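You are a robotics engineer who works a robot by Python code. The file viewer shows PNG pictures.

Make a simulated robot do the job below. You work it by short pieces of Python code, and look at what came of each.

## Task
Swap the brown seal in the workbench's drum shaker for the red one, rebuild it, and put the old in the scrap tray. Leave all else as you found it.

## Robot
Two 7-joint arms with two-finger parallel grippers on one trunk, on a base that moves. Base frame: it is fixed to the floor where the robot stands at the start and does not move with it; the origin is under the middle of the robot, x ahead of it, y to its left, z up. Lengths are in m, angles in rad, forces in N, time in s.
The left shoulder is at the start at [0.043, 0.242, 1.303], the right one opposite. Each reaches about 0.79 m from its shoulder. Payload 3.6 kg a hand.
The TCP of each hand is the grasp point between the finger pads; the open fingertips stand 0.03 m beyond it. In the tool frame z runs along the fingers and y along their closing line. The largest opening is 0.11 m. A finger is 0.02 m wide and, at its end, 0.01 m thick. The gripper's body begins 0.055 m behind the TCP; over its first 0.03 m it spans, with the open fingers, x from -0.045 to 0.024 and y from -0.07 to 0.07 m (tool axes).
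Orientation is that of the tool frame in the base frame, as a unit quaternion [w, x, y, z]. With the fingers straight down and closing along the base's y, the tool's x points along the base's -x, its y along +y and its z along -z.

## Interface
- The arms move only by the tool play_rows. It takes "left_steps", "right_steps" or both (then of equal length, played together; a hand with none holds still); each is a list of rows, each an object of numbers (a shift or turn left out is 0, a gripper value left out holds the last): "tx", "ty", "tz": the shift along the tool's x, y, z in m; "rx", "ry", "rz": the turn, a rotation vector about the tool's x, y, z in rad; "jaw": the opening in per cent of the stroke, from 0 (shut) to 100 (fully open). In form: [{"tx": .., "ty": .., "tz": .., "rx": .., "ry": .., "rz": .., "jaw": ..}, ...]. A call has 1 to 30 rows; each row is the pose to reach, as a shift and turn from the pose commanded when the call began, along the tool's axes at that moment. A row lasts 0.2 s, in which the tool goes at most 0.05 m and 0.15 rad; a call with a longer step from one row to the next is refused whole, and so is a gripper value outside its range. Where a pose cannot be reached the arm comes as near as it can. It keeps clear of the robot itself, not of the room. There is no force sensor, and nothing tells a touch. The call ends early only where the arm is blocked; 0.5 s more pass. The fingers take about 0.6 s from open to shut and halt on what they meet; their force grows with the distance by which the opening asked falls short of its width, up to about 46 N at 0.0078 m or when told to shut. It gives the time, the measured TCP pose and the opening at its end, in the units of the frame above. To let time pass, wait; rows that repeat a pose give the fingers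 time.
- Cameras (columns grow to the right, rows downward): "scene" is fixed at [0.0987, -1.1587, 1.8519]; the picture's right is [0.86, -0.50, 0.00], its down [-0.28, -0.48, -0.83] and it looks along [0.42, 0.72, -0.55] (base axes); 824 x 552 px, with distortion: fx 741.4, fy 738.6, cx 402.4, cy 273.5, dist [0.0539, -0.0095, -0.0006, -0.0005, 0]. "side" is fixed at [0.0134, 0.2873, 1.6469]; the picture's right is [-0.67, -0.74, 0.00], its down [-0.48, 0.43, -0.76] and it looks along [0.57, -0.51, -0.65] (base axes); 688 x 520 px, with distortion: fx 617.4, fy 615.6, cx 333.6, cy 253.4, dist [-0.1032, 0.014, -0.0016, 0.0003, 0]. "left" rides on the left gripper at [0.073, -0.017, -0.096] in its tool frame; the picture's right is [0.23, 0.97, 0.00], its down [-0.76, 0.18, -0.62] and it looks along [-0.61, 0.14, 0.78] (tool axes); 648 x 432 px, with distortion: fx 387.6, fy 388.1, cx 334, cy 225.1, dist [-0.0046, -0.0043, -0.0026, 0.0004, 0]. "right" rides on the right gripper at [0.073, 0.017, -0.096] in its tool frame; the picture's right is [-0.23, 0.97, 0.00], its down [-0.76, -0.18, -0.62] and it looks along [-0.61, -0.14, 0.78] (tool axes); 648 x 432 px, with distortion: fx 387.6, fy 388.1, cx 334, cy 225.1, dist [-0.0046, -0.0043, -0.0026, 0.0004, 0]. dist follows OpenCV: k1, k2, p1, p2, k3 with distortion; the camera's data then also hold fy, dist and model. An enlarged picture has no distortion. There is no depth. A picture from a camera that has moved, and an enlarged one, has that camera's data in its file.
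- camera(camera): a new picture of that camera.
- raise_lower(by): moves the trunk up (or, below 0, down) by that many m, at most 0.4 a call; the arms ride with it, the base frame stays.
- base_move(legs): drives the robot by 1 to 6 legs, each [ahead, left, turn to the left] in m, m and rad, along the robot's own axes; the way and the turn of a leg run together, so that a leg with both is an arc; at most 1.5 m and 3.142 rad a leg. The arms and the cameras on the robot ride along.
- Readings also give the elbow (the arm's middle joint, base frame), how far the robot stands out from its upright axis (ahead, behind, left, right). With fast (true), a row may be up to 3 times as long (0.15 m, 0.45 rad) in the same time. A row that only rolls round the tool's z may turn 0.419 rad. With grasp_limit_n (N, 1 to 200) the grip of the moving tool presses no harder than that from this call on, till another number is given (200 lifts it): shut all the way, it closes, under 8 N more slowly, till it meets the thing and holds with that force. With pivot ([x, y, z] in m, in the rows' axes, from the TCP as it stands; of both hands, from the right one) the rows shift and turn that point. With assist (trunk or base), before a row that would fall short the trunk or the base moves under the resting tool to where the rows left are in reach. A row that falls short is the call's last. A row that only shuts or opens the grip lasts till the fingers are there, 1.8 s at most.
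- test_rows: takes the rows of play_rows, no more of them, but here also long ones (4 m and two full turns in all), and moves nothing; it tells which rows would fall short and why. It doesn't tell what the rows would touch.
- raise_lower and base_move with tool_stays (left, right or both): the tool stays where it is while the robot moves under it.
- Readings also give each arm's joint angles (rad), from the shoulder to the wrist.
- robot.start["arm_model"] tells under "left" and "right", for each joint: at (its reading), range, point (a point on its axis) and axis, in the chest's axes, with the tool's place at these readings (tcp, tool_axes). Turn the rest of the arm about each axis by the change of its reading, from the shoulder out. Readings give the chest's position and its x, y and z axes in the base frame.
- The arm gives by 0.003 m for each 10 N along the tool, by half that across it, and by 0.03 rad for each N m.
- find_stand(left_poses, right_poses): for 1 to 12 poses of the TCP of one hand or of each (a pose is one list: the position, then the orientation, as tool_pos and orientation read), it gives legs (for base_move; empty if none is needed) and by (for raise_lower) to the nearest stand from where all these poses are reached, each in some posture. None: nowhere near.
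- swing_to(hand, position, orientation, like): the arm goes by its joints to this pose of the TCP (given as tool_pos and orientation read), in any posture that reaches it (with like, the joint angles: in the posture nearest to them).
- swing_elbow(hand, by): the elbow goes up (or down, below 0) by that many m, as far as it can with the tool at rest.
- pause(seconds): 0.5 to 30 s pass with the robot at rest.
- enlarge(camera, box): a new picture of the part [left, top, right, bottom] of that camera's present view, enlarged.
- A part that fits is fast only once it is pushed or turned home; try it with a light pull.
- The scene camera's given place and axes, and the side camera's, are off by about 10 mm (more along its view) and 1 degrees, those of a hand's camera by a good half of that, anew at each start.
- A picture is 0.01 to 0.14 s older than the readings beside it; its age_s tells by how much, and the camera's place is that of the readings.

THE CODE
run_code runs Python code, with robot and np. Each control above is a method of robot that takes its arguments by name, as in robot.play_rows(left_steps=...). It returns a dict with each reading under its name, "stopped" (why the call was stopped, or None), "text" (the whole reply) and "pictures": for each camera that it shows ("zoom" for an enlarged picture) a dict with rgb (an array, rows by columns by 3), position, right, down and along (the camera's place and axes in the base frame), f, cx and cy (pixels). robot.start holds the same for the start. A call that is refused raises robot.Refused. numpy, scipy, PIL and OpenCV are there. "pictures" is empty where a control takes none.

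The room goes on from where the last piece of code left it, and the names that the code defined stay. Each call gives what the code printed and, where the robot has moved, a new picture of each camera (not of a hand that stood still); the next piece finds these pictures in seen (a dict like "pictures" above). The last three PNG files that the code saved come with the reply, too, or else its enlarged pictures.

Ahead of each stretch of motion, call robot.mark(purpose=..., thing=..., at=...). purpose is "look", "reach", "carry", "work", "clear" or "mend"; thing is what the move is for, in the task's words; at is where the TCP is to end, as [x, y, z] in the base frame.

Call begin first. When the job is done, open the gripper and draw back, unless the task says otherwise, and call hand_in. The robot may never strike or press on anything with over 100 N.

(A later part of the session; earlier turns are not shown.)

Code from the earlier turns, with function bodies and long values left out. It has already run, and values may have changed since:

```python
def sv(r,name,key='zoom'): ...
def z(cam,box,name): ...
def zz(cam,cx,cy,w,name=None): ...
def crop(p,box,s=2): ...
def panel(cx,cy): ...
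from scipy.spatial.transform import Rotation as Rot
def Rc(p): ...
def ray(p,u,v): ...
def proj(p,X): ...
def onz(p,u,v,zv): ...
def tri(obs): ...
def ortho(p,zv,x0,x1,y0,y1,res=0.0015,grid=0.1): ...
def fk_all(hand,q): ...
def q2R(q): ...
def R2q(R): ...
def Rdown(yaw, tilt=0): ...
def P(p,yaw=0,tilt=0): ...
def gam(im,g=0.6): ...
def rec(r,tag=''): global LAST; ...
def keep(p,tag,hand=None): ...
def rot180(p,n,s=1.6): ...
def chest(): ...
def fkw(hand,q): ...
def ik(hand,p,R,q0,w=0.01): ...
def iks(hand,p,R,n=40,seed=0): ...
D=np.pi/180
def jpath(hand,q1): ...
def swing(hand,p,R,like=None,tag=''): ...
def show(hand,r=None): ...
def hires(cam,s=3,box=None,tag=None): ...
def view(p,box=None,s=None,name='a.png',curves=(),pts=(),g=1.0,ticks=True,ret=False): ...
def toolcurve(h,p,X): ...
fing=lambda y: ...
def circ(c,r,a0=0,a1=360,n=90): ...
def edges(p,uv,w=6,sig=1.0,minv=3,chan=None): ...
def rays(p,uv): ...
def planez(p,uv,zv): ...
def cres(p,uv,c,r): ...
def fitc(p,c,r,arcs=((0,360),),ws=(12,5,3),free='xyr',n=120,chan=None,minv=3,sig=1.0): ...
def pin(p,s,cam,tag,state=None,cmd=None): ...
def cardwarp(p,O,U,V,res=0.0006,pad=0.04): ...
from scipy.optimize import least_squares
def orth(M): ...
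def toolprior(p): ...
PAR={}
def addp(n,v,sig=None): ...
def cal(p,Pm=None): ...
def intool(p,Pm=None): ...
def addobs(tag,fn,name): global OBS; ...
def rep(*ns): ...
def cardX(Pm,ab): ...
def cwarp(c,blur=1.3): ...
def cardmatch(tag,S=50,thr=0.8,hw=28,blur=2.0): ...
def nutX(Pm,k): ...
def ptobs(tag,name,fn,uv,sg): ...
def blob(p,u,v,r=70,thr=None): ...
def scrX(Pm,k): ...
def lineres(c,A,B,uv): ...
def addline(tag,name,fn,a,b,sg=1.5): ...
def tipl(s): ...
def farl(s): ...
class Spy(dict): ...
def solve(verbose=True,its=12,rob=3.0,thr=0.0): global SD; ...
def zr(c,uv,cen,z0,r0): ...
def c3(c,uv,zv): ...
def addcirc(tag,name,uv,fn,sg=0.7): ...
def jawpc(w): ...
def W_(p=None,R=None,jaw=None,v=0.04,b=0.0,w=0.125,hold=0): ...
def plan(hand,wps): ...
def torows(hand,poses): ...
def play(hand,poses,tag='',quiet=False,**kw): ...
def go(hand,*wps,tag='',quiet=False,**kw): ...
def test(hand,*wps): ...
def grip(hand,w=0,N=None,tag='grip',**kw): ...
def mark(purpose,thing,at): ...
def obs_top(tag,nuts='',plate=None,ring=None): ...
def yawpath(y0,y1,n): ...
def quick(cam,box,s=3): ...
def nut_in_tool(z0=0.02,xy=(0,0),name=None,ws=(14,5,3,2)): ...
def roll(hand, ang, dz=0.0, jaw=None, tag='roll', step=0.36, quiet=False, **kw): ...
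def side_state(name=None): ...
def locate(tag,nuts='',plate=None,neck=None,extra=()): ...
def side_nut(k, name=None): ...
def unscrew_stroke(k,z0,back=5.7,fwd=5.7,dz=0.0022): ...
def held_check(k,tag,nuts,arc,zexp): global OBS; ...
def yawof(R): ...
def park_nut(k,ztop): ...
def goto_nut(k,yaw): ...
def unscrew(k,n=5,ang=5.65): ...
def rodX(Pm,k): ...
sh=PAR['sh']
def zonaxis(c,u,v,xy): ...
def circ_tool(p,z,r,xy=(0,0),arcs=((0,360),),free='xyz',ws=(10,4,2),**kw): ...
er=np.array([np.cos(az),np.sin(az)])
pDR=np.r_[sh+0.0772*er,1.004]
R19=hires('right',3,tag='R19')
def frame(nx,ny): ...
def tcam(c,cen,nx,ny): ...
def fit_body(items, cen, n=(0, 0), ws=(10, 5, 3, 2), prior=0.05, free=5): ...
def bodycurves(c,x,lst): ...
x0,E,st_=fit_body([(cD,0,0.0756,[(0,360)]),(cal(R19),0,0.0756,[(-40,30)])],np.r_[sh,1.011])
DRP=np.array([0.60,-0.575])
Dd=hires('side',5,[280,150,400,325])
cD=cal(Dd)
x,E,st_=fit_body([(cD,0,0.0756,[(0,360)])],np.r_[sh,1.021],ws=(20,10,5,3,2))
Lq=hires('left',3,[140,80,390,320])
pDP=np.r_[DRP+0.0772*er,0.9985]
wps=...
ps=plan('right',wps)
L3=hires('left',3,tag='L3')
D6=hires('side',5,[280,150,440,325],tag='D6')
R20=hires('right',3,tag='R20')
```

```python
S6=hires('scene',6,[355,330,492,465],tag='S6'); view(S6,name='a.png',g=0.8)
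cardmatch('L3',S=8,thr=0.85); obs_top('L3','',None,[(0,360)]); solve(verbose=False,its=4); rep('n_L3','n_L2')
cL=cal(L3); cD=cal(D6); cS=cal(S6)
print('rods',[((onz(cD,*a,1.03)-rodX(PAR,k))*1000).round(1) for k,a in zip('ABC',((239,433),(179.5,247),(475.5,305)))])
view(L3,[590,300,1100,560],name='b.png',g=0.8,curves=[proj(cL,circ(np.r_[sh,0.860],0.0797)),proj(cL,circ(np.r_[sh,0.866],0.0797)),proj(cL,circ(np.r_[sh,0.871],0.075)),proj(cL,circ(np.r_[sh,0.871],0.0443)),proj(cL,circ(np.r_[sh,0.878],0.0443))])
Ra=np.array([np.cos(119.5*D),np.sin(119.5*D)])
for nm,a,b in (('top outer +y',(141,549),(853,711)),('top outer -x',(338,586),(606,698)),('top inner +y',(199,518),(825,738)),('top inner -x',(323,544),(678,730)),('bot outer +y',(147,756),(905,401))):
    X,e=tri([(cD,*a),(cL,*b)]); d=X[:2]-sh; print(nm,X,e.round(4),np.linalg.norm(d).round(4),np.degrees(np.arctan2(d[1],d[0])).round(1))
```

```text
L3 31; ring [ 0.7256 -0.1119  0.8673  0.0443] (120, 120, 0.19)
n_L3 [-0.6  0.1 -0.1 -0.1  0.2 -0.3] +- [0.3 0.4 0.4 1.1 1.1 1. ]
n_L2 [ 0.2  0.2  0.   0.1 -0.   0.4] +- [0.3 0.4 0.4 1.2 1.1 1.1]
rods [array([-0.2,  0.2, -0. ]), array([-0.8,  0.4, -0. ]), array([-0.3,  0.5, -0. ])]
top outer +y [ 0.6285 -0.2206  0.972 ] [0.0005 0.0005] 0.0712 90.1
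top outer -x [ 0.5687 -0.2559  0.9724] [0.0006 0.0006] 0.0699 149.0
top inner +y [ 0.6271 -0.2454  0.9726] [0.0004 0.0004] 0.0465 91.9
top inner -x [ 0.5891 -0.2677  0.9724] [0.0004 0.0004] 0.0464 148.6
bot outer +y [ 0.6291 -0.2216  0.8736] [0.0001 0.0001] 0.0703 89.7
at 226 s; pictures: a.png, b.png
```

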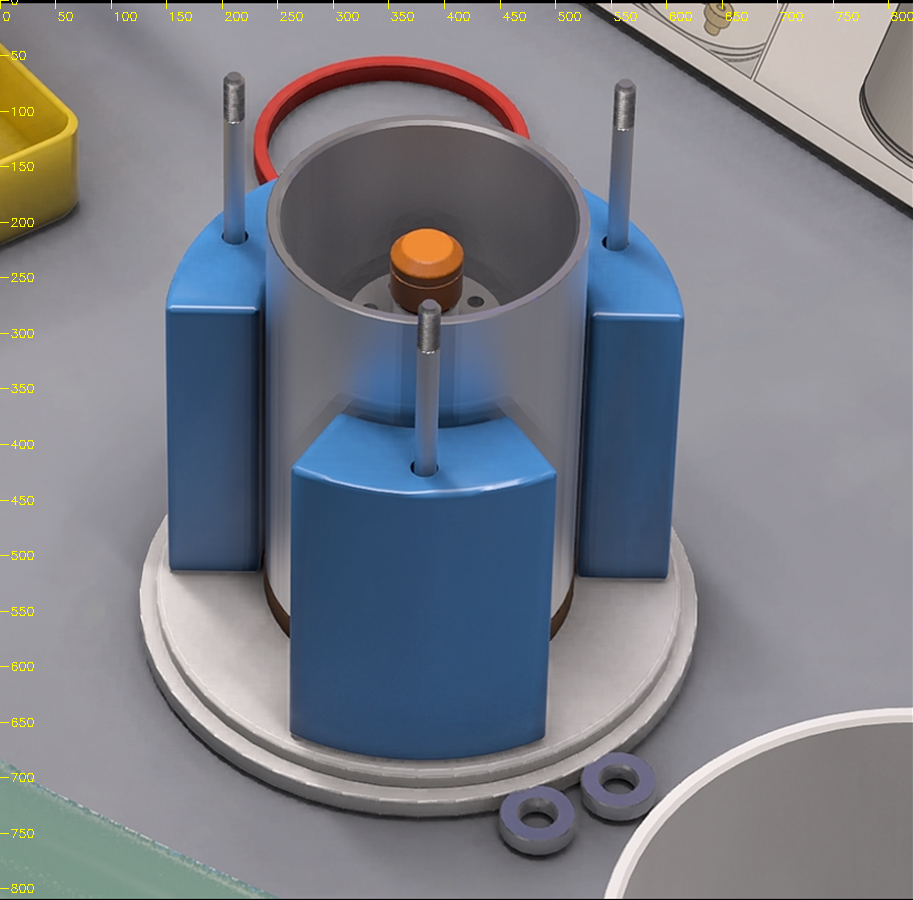

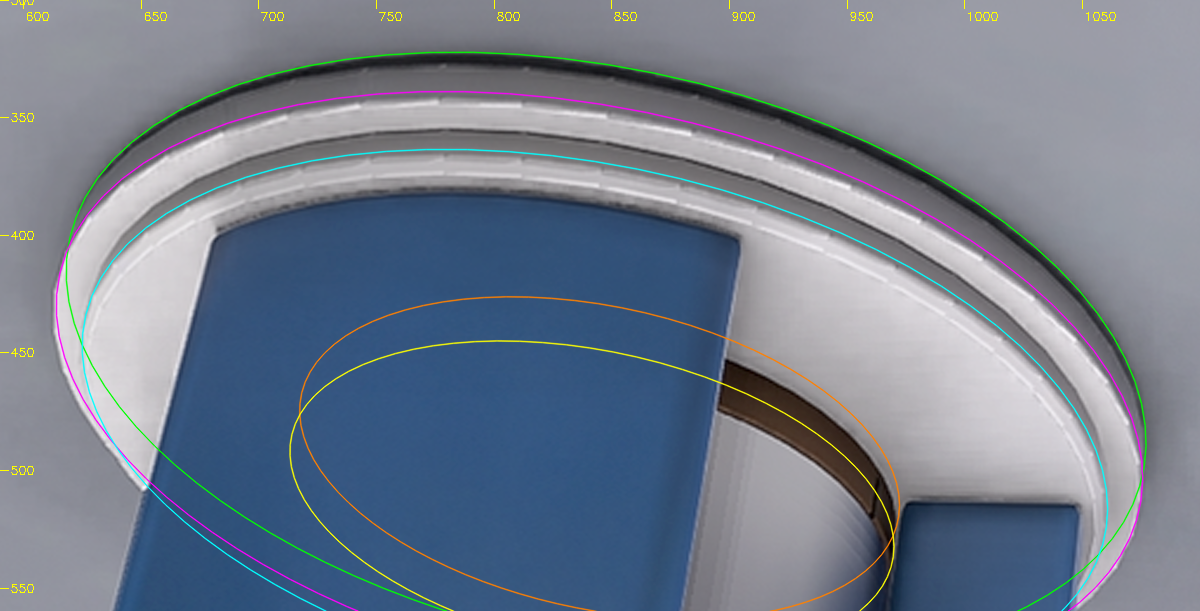

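```python
mark('clear','outer drum of the drum shaker',pDP+[0,0,0.06])
grip('right',0.022,quiet=True)
R21=hires('right',3,tag='R21'); print('drum rim in tool',circ_tool(R21,-0.006,0.0756,xy=(0,-0.0772),arcs=[(-40,60),(100,115)],ws=(8,4,2))[::2])
pT=np.r_[sh+[0,0.0002],1.010]; RT=Rdown(-0.5*D)
mark('reach','inner tube of the drum shaker',pT)
go('right',W_(pDP+[0,0,0.085],v=0.025,b=0.025),W_([0.635,-0.46,1.10],Rdown(-70*D),jawpc(0.07),b=0.05,w=0.14),W_(np.r_[pT[:2],1.09],RT,jawpc(0.102),b=0.02,w=0.14),W_(pT,v=0.018),tag='attube')
R22=hires('right',3,tag='R22'); x,uv,st_=circ_tool(R22,0.003,0.0403,free='xyz'); print(x,st_); x2,uv2,st_=circ_tool(R22,x[2],0.0435,xy=x[:2],free='r',arcs=[(-60,60)],ws=(5,3)); print(x2,st_)
view(R22,name='a.png',g=0.8,pts=[uv,uv2])
```

```text
drum rim in tool (array([ 0.0006, -0.0758, -0.0017,  0.0756]), (13, 14, 0.39))
attube right t 232.6 pos [ 0.6292 -0.2911  1.0099] err mm [ 0.5  0.6 -0.1] rot err mrad [ 2.  2. -3.] gap 0.1015 q [ 1.99  0.17 -1.88  1.74 -1.77  1.51 -2.08] elbow [ 0.58 -0.57  1.28] chest z 1.2031
[0.0008 0.0004 0.003  0.0403] (59, 74, 0.54)
[0.0008 0.0004 0.003  0.0432] (13, 26, 0.75)
at 233 s; pictures: scene, right, side, a.png
```

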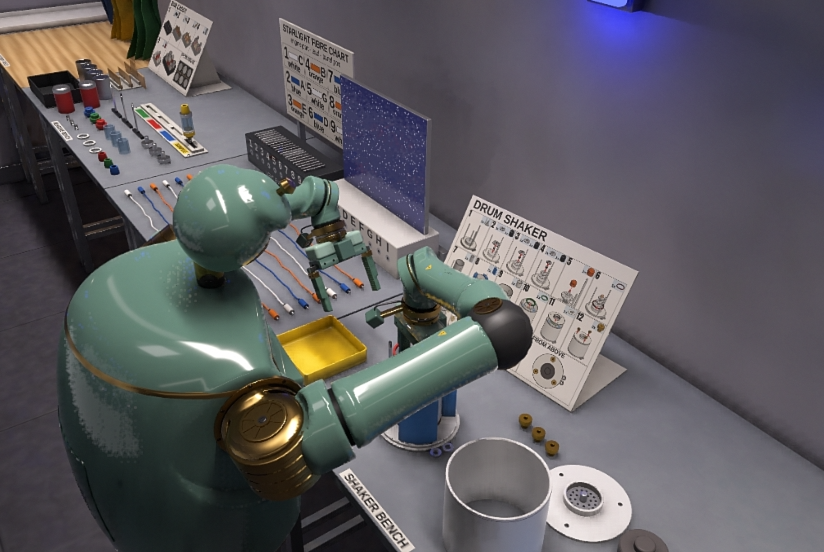

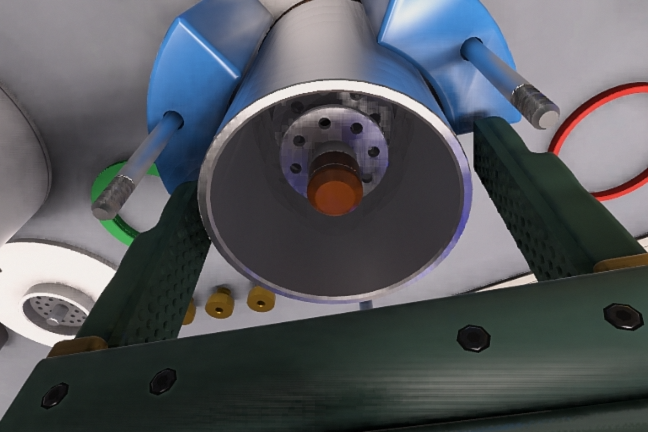

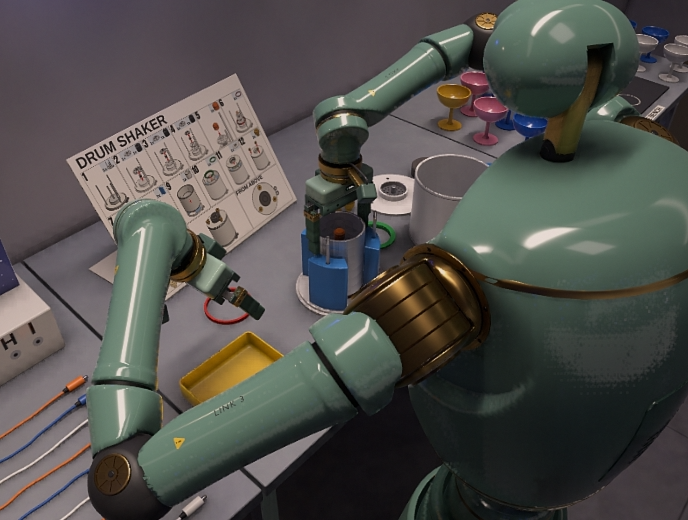

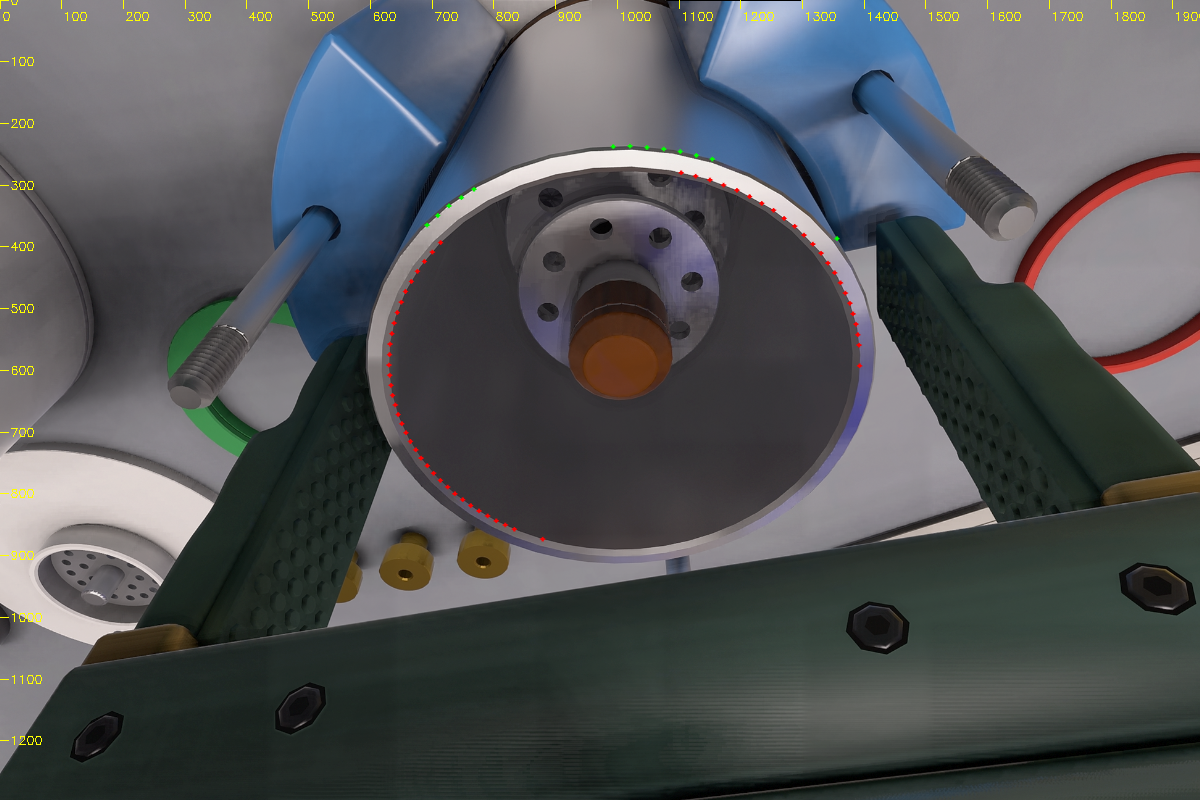

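```python
TP=np.array([0.768,-0.333,0.9898])
mark('carry','inner tube of the drum shaker',TP)
grip('right',0,N=30)
R23=hires('right',3,tag='R23')
go('right',W_(pT+[0,0,0.010],v=0.003),tag='lift')
def leftlook(name,box=[190,95,370,200],s=5,curves=None,g=0.8):
    p=hires('left',s,box); c=cal(p)
    view(p,name=name,g=g,curves=[proj(c,k) for k in (curves or [])]); return p
leftlook('a.png',curves=[circ(np.r_[sh,0.860],0.0797,60,180),circ(np.r_[sh,0.8805],0.0443,30,100)])
```

```text
grip right t 233.3 pos [ 0.6297 -0.2928  1.0098] err mm [ 1.  -1.1 -0.2] rot err mrad [ 2.  4. -3.] gap 0.0879 q [ 1.99  0.17 -1.88  1.74 -1.77  1.51 -2.08] elbow [ 0.58 -0.57  1.28] chest z 1.2031
lift right t 234.7 pos [ 0.6298 -0.2913  1.0203] err mm [1.1 0.4 0.3] rot err mrad [ 2.  4. -3.] gap 0.0879 q [ 2.    0.17 -1.87  1.74 -1.75  1.52 -2.09] elbow [ 0.58 -0.57  1.28] chest z 1.2031
at 235 s; pictures: scene, right, side, a.png
```

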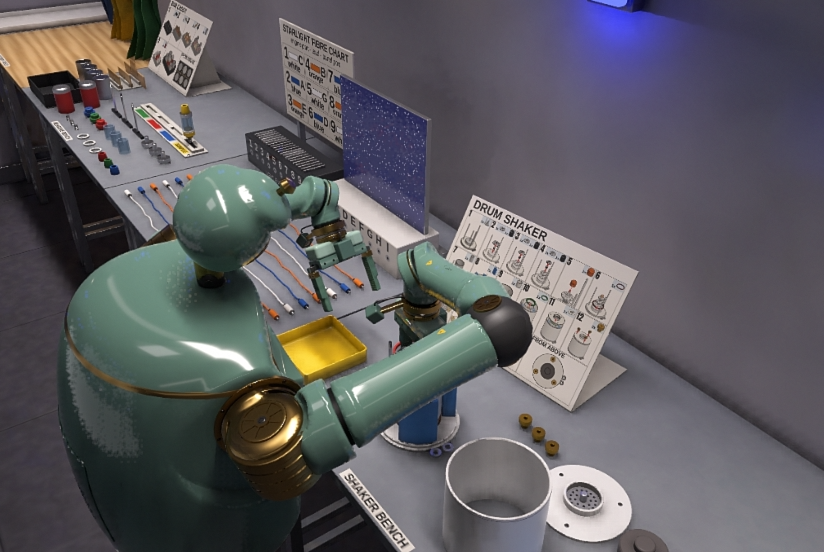

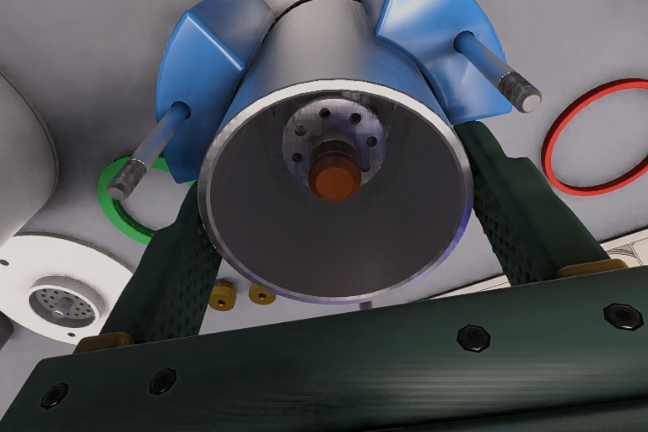

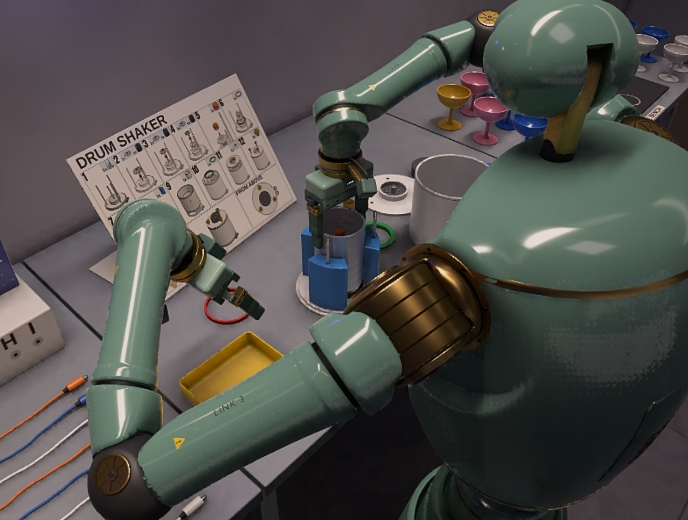

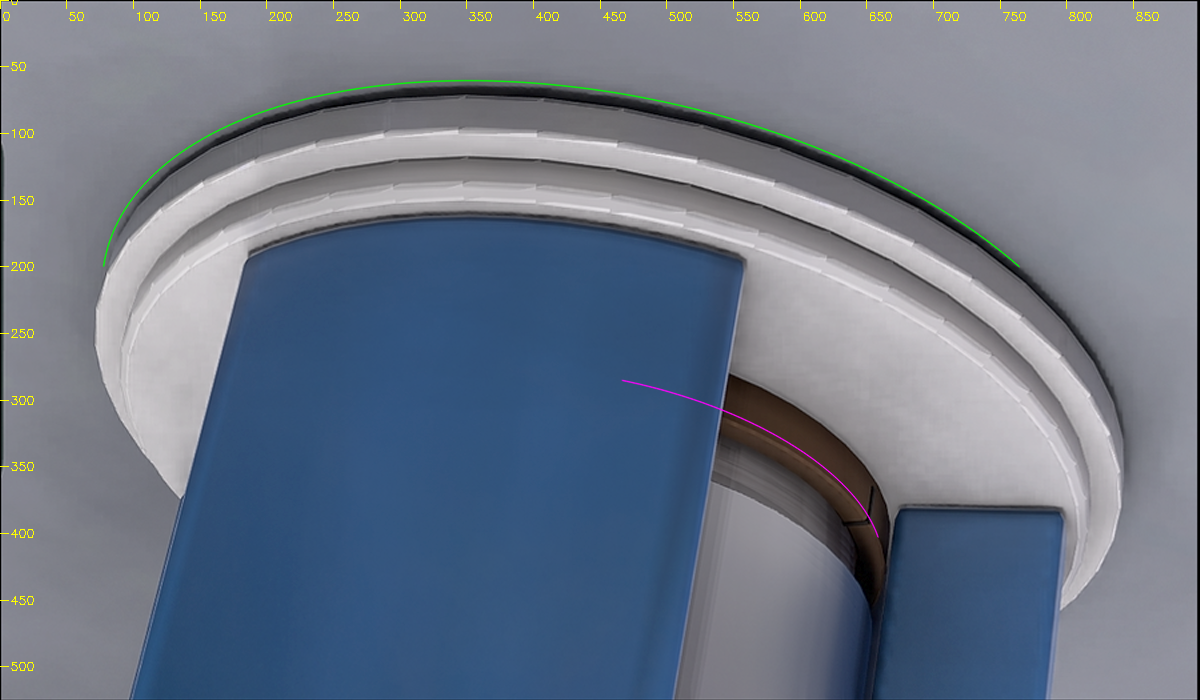

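```python
TP=np.array([0.768,-0.333,0.9895])
wps=[W_(np.r_[pT[:2],1.05],v=0.008,b=0.001),W_(np.r_[pT[:2],1.135],v=0.014,b=0.002),W_(np.r_[pT[:2],1.188],v=0.025,b=0.015),W_([TP[0],TP[1],1.185],b=0.018,v=0.03),W_(TP+[0,0,0.012],b=0.004,v=0.03),W_(TP,v=0.005)]
ps=plan('right',wps); t=robot.test_rows(right_steps=torows('right',ps[::2]))['text']; print(len(ps),t)
assert 'short' not in t
go('right',*wps,tag='tube down')
L4=hires('left',3,tag='L4'); view(L4,[400,200,1300,950],name='a.png',g=0.8)
D7=hires('side',6,[285,180,399,325],tag='D7'); view(D7,name='b.png',g=0.8)
R24=hires('right',3,tag='R24'); view(R24,name='c.png',g=0.8)
```

```text
26 every row is in reach
tube down right t 240.2 pos [ 0.7691 -0.3338  0.9891] err mm [ 1.1 -0.8 -0.4] rot err mrad [-4.  2. -1.] gap 0.0879 q [ 1.88  0.11 -1.96  1.16 -1.71  1.56 -2.62] elbow [ 0.59 -0.55  1.24] chest z 1.2031
at 240 s; pictures: scene, right, side, a.png, b.png, c.png
```

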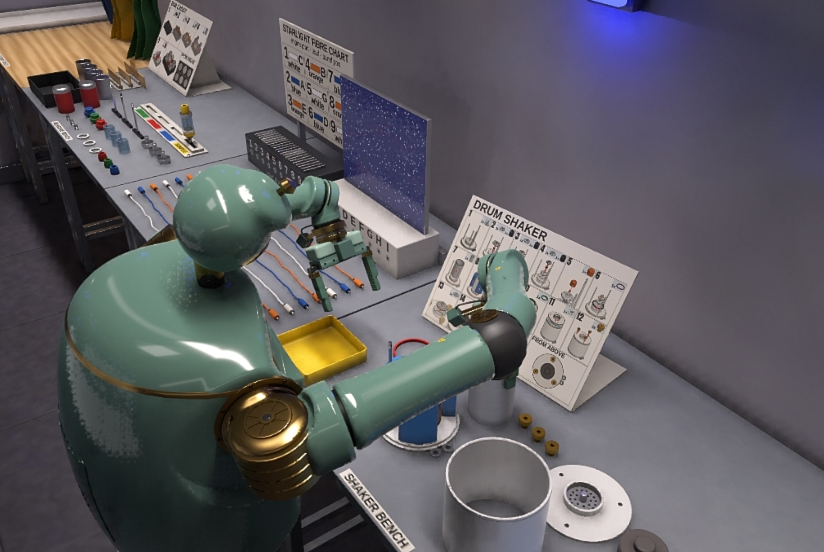

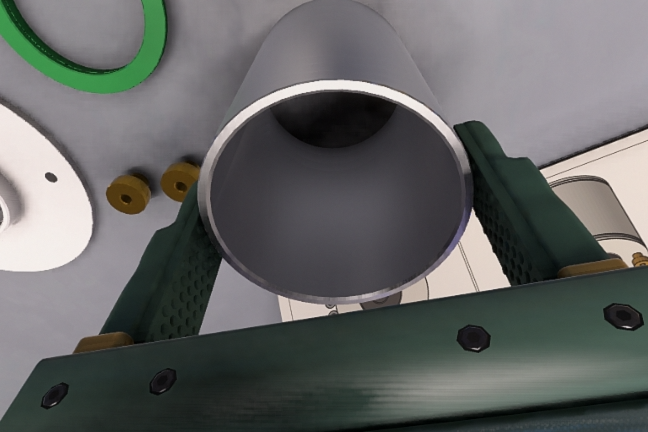

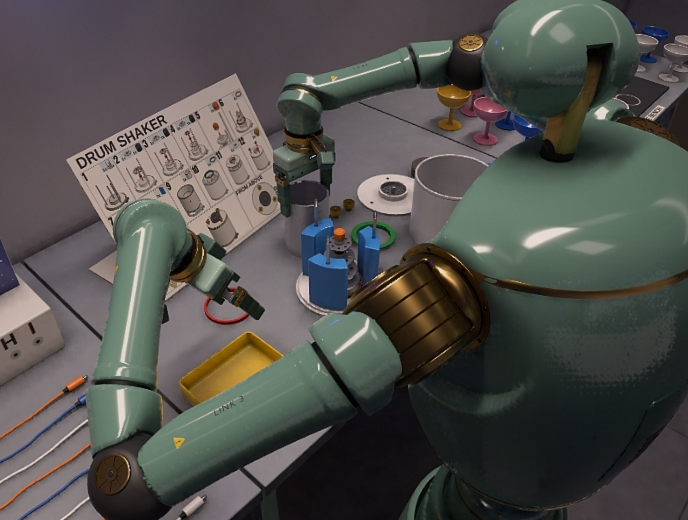

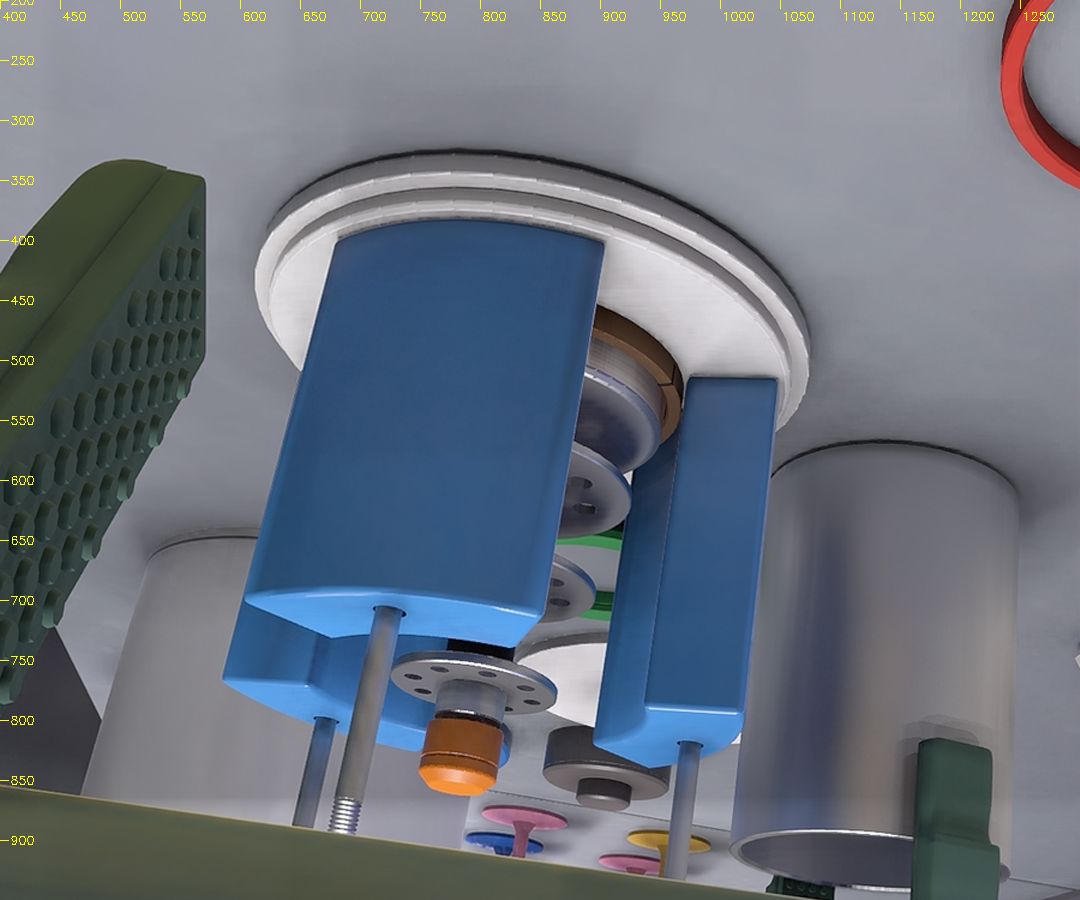

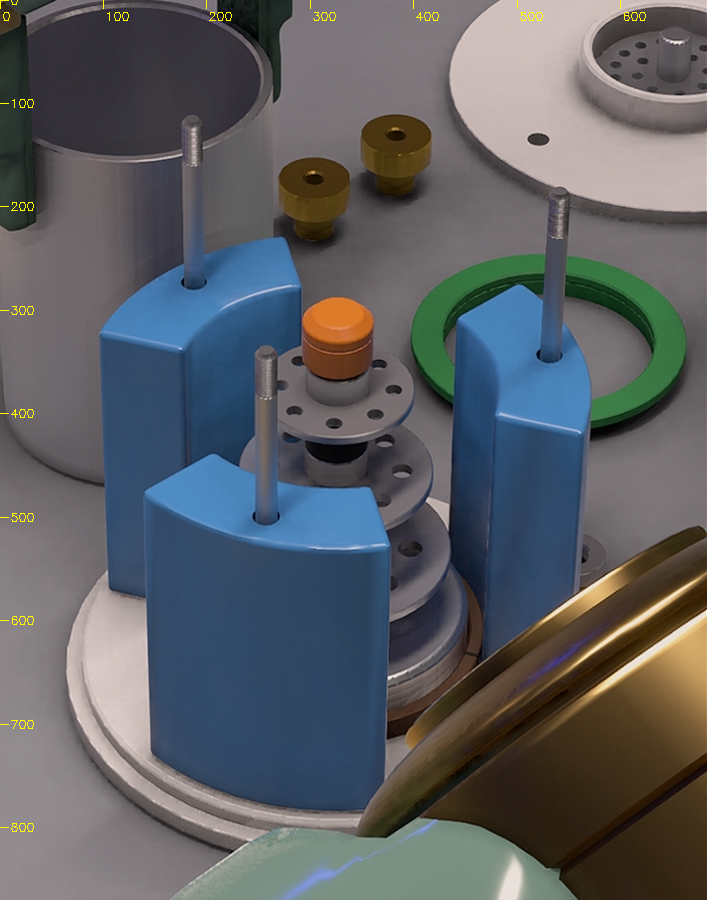

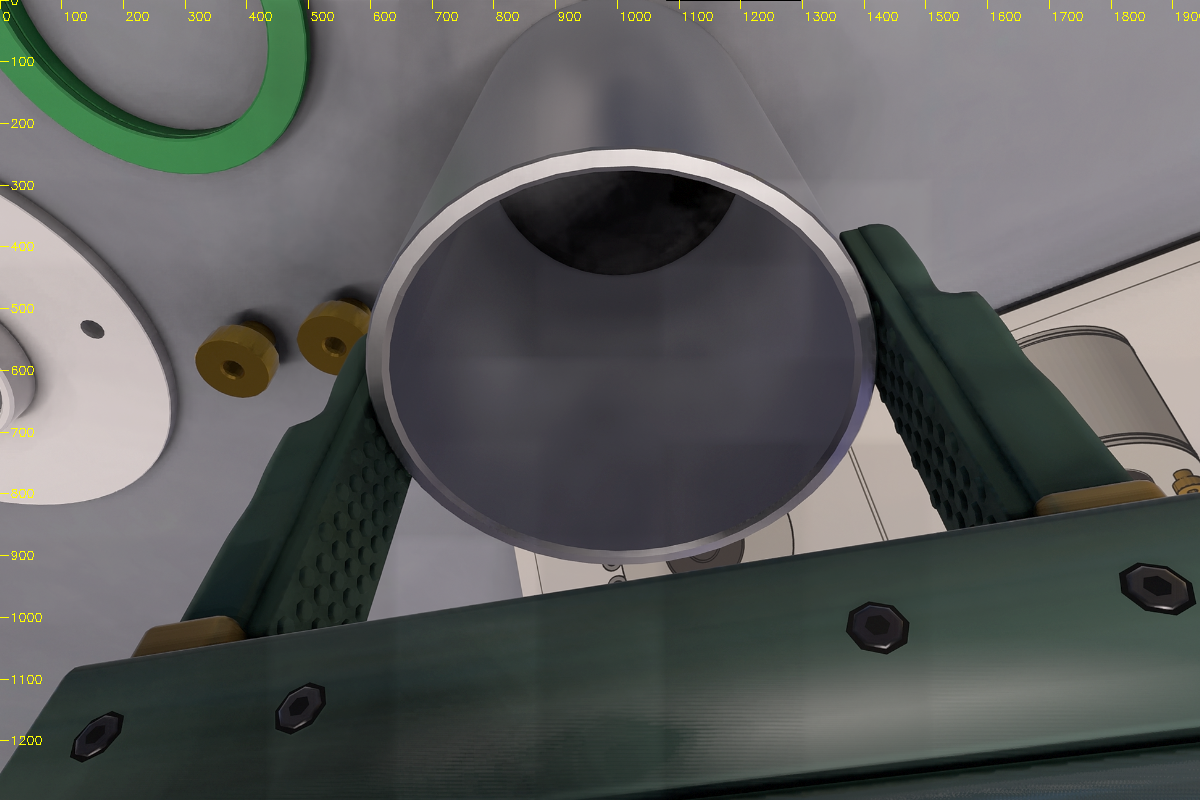

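```python
mark('clear','inner tube of the drum shaker',TP+[0,0,0.06])
grip('right',0.102,quiet=True)
R25=hires('right',3,tag='R25'); print('tube in tool',circ_tool(R25,0.003,0.0403,free='xyz')[::2])
azA=119.5*D; eA=np.array([np.cos(azA),np.sin(azA)])
pB=np.r_[sh+0.0578*eA,0.984]; RB=Rdown(-150.5*D)
mark('reach','blue block of the drum shaker',pB)
go('right',W_(TP+[0,0,0.10],v=0.025,b=0.03),W_([0.67,-0.28,1.095],Rdown(-80*D),jawpc(0.06),b=0.04,w=0.14),W_(np.r_[pB[:2],1.085],RB,jawpc(0.037),b=0.012,w=0.14),W_(pB,v=0.016),tag='atblock')
R26=hires('right',3,tag='R26'); view(R26,name='a.png',g=0.8)
D8=hires('side',6,[285,180,399,325],tag='D8'); view(D8,name='b.png',g=0.8)
```

```text
tube in tool (array([ 0.0004, -0.0013,  0.0049,  0.0403]), (66, 77, 0.54))
atblock right t 247.1 pos [ 0.6005 -0.241   0.9846] err mm [0.3 0.5 0.6] rot err mrad [-4. -1.  3.] gap 0.0367 q [ 1.88  0.02 -1.83  1.69 -1.88  1.56  0.65] elbow [ 0.59 -0.52  1.25] chest z 1.2031
at 247 s; pictures: scene, right, side, a.png, b.png
```

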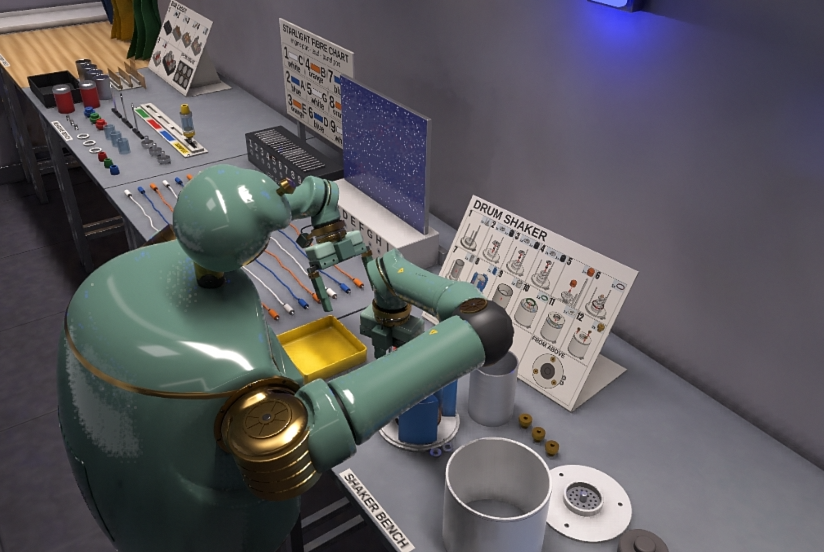

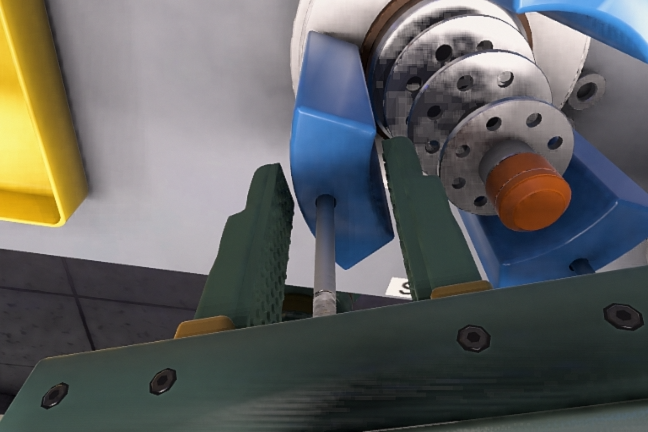

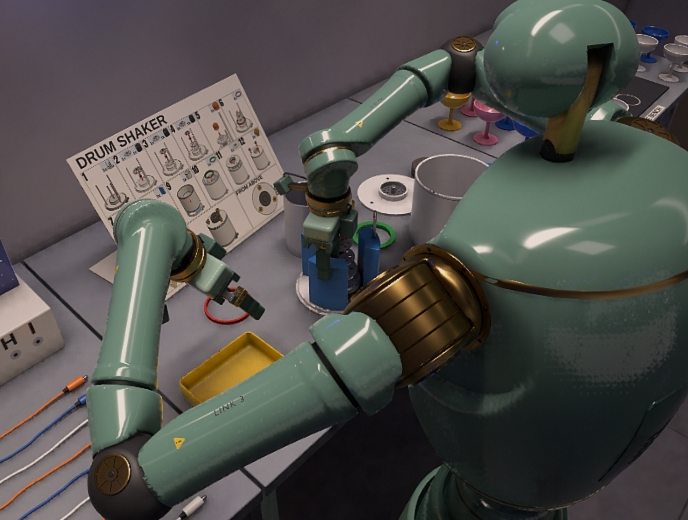

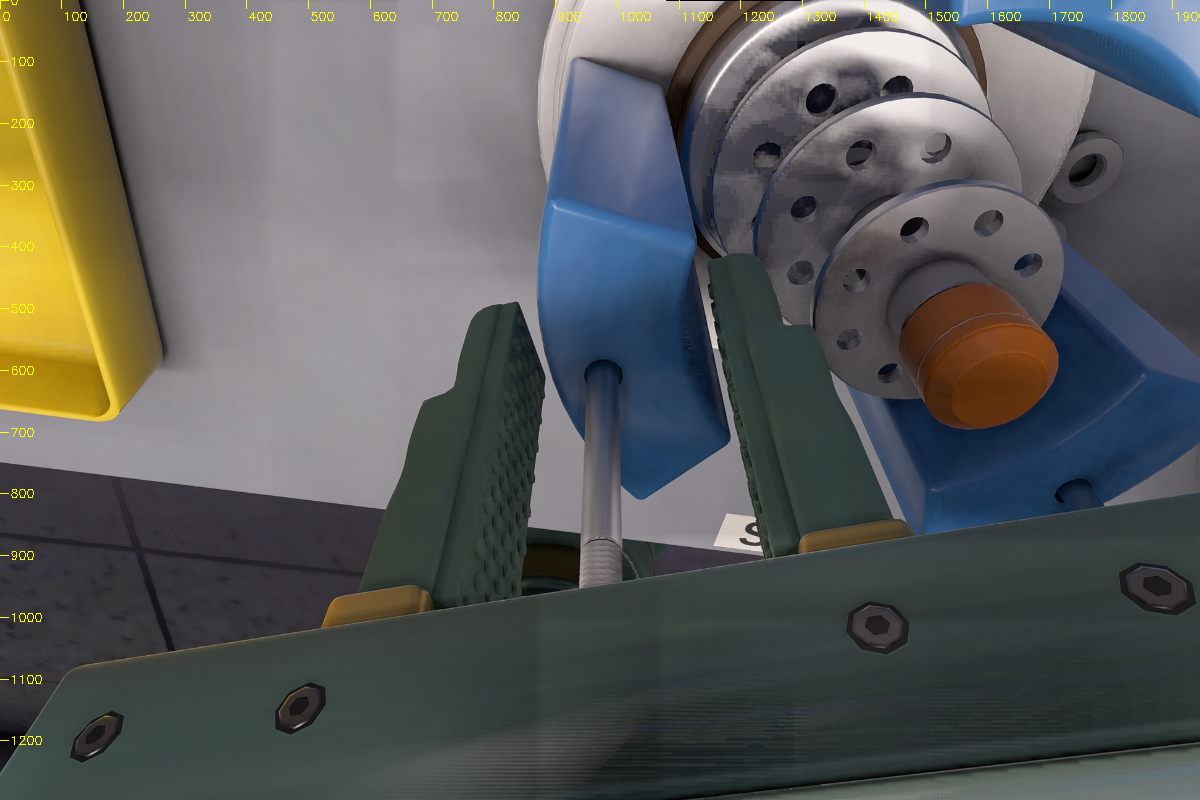

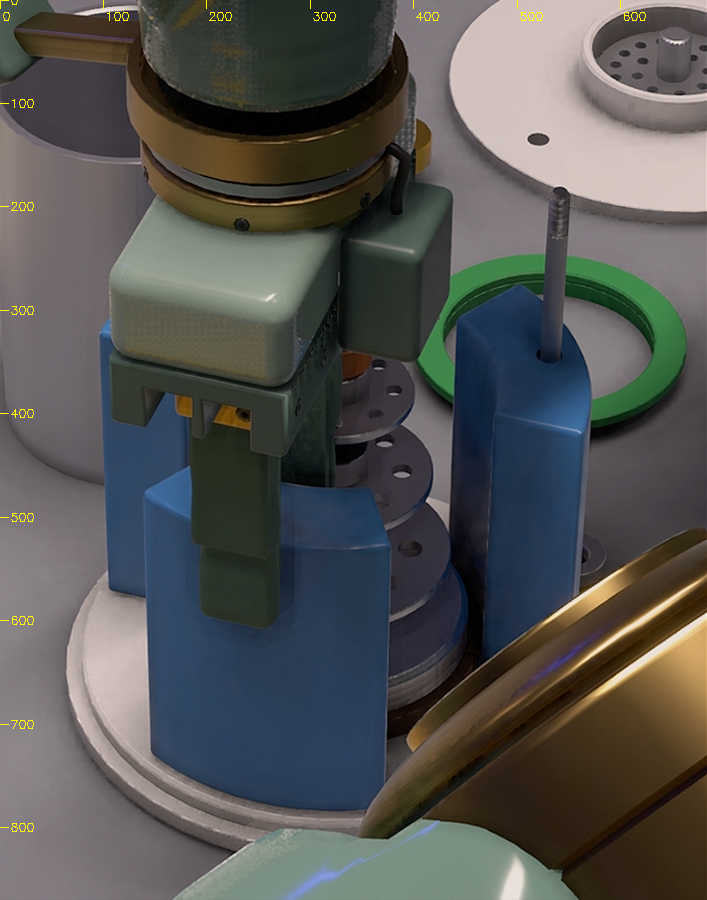

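```python
ct=intool(R26); print('hole in tool',onz(ct,977,607,0.0118)); 
for uv in [(895,325),(1124,388),(1180,710),(1037,806)]: print(onz(ct,*uv,0.0118))
mark('carry','blue block of the drum shaker',[0.66,-0.43,1.16])
grip('right',0,N=30)
R27=hires('right',3,tag='R27'); D9=hires('side',6,[285,180,399,325],tag='D9')
go('right',W_(pB+[0,0,0.02],v=0.005),tag='lift')
R28=hires('right',3,tag='R28'); view(R28,[700,0,1400,1000],name='a.png',g=0.8)
leftlook('b.png',curves=[circ(np.r_[sh,0.860],0.0797,60,180),circ(np.r_[sh,0.8805],0.0443,30,100)])
```

```text
hole in tool [ 0.0004 -0.0036  0.0118]
[ 0.0346 -0.0033  0.0118]
[0.0231 0.0172 0.0118]
[-0.0205  0.017   0.0118]
[-0.0326 -0.0036  0.0118]
grip right t 247.9 pos [ 0.6008 -0.241   0.9842] err mm [0.6 0.5 0.2] rot err mrad [-6. -2.  3.] gap 0.0272 q [ 1.88  0.02 -1.83  1.69 -1.88  1.56  0.65] elbow [ 0.58 -0.52  1.24] chest z 1.2031
lift right t 249.2 pos [ 0.6009 -0.2407  1.0036] err mm [ 0.7  0.8 -0.4] rot err mrad [-4. -1.  3.] gap 0.0272 q [ 1.91  0.03 -1.8   1.7  -1.86  1.58  0.63] elbow [ 0.58 -0.52  1.26] chest z 1.2031
at 249 s; pictures: scene, right, side, a.png, b.png
```

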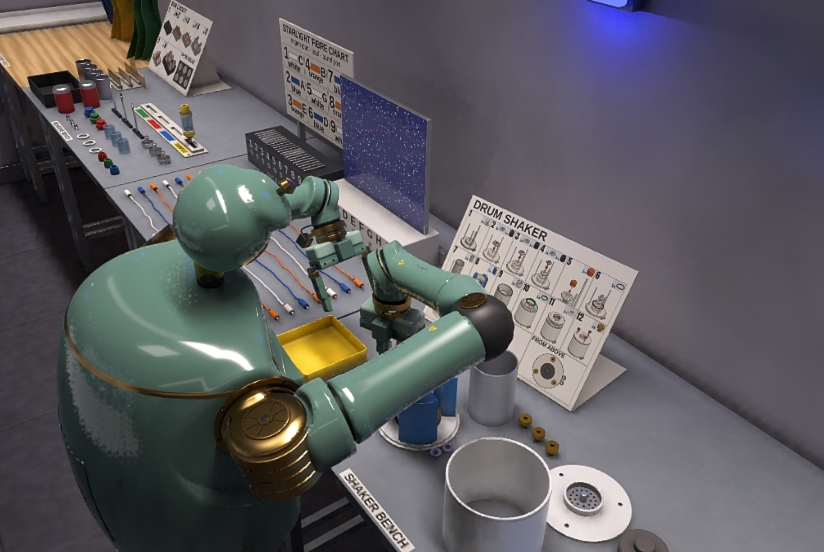

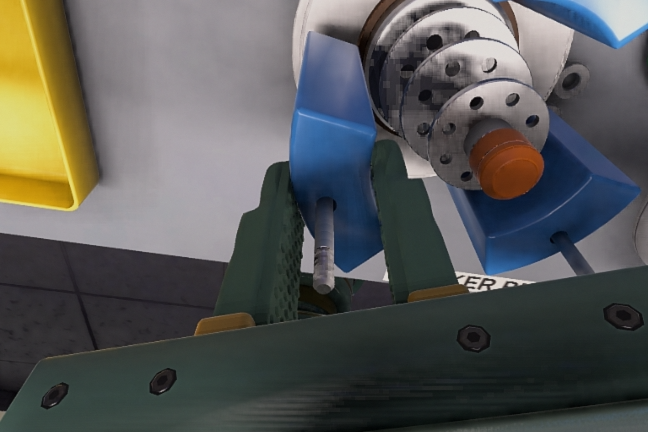

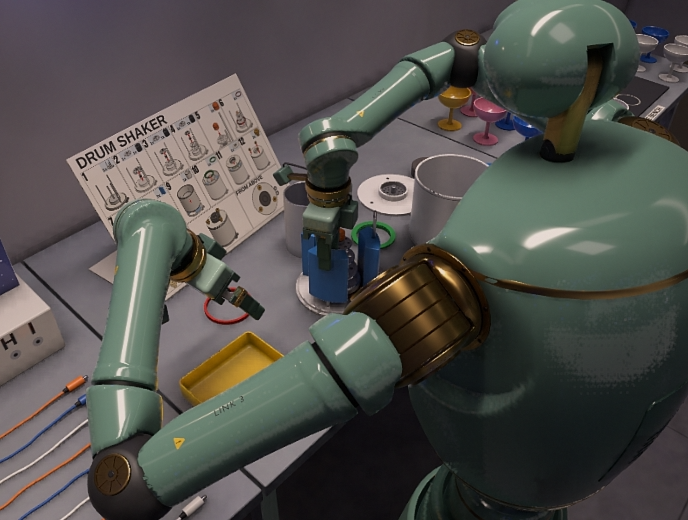

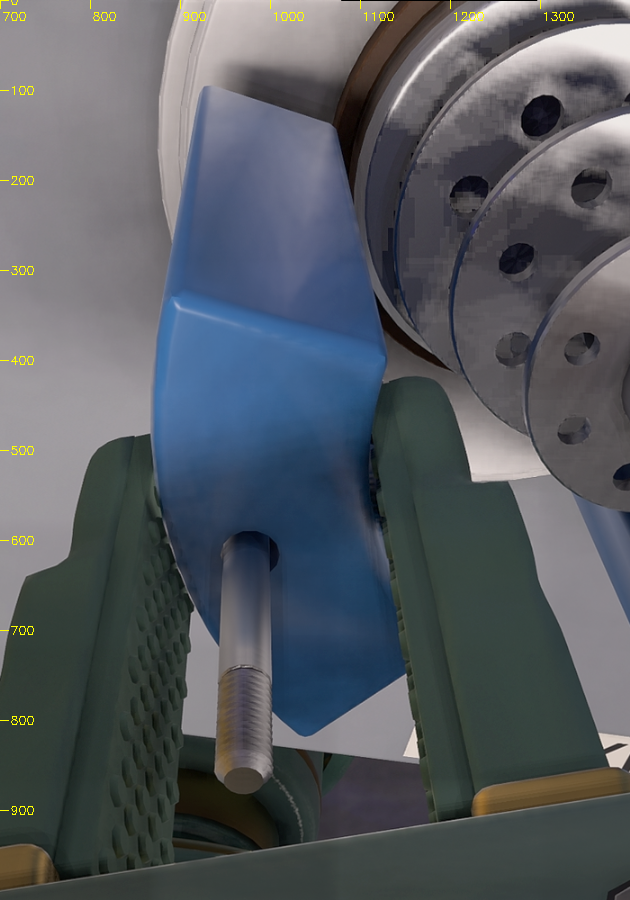

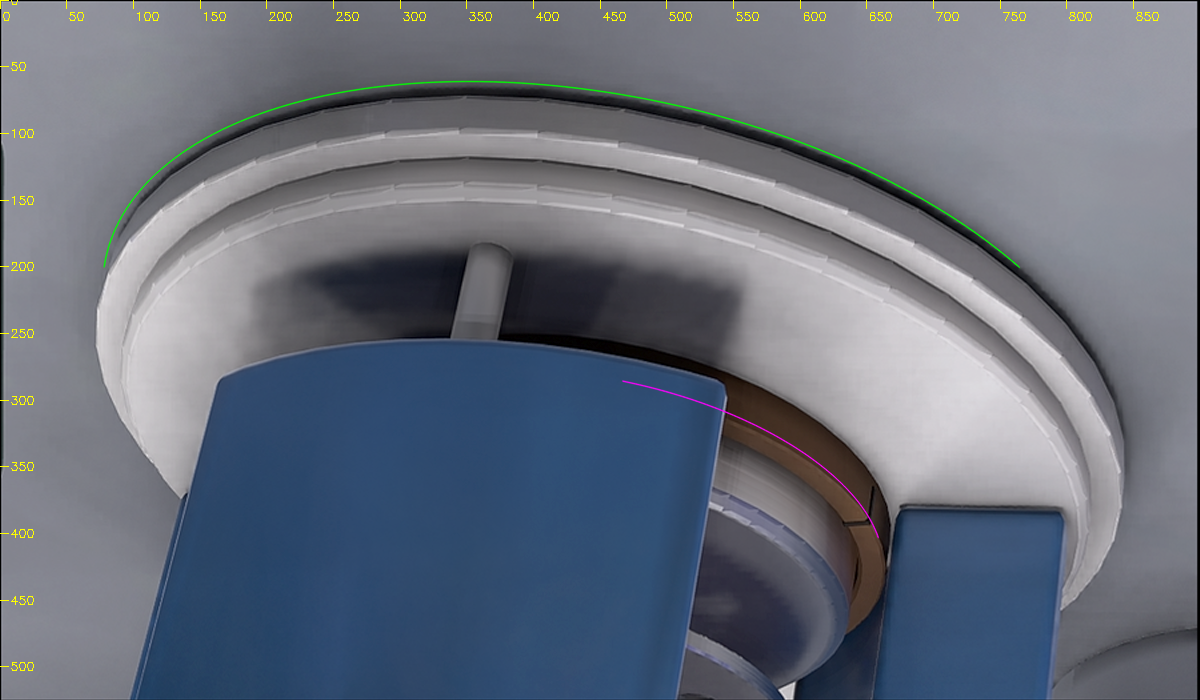

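```python
go('right',W_(np.r_[pB[:2],1.134],v=0.012),tag='rod tip')
D10=hires('side',6,[275,140,389,325],tag='D10'); view(D10,name='b.png',g=0.8)
R29=hires('right',3,tag='R29'); view(R29,name='c.png',g=0.8)
L5=hires('left',5,[185,95,375,320],tag='L5'); view(L5,name='a.png',g=0.8)
```

```text
rod tip right t 252.0 pos [ 0.6008 -0.2414  1.1338] err mm [ 0.6  0.1 -0.2] rot err mrad [-4. -1.  3.] gap 0.0272 q [ 2.15  0.05 -1.66  1.61 -1.69  1.8   0.44] elbow [ 0.56 -0.53  1.34] chest z 1.2031
at 252 s; pictures: scene, right, side, b.png, c.png, a.png
```

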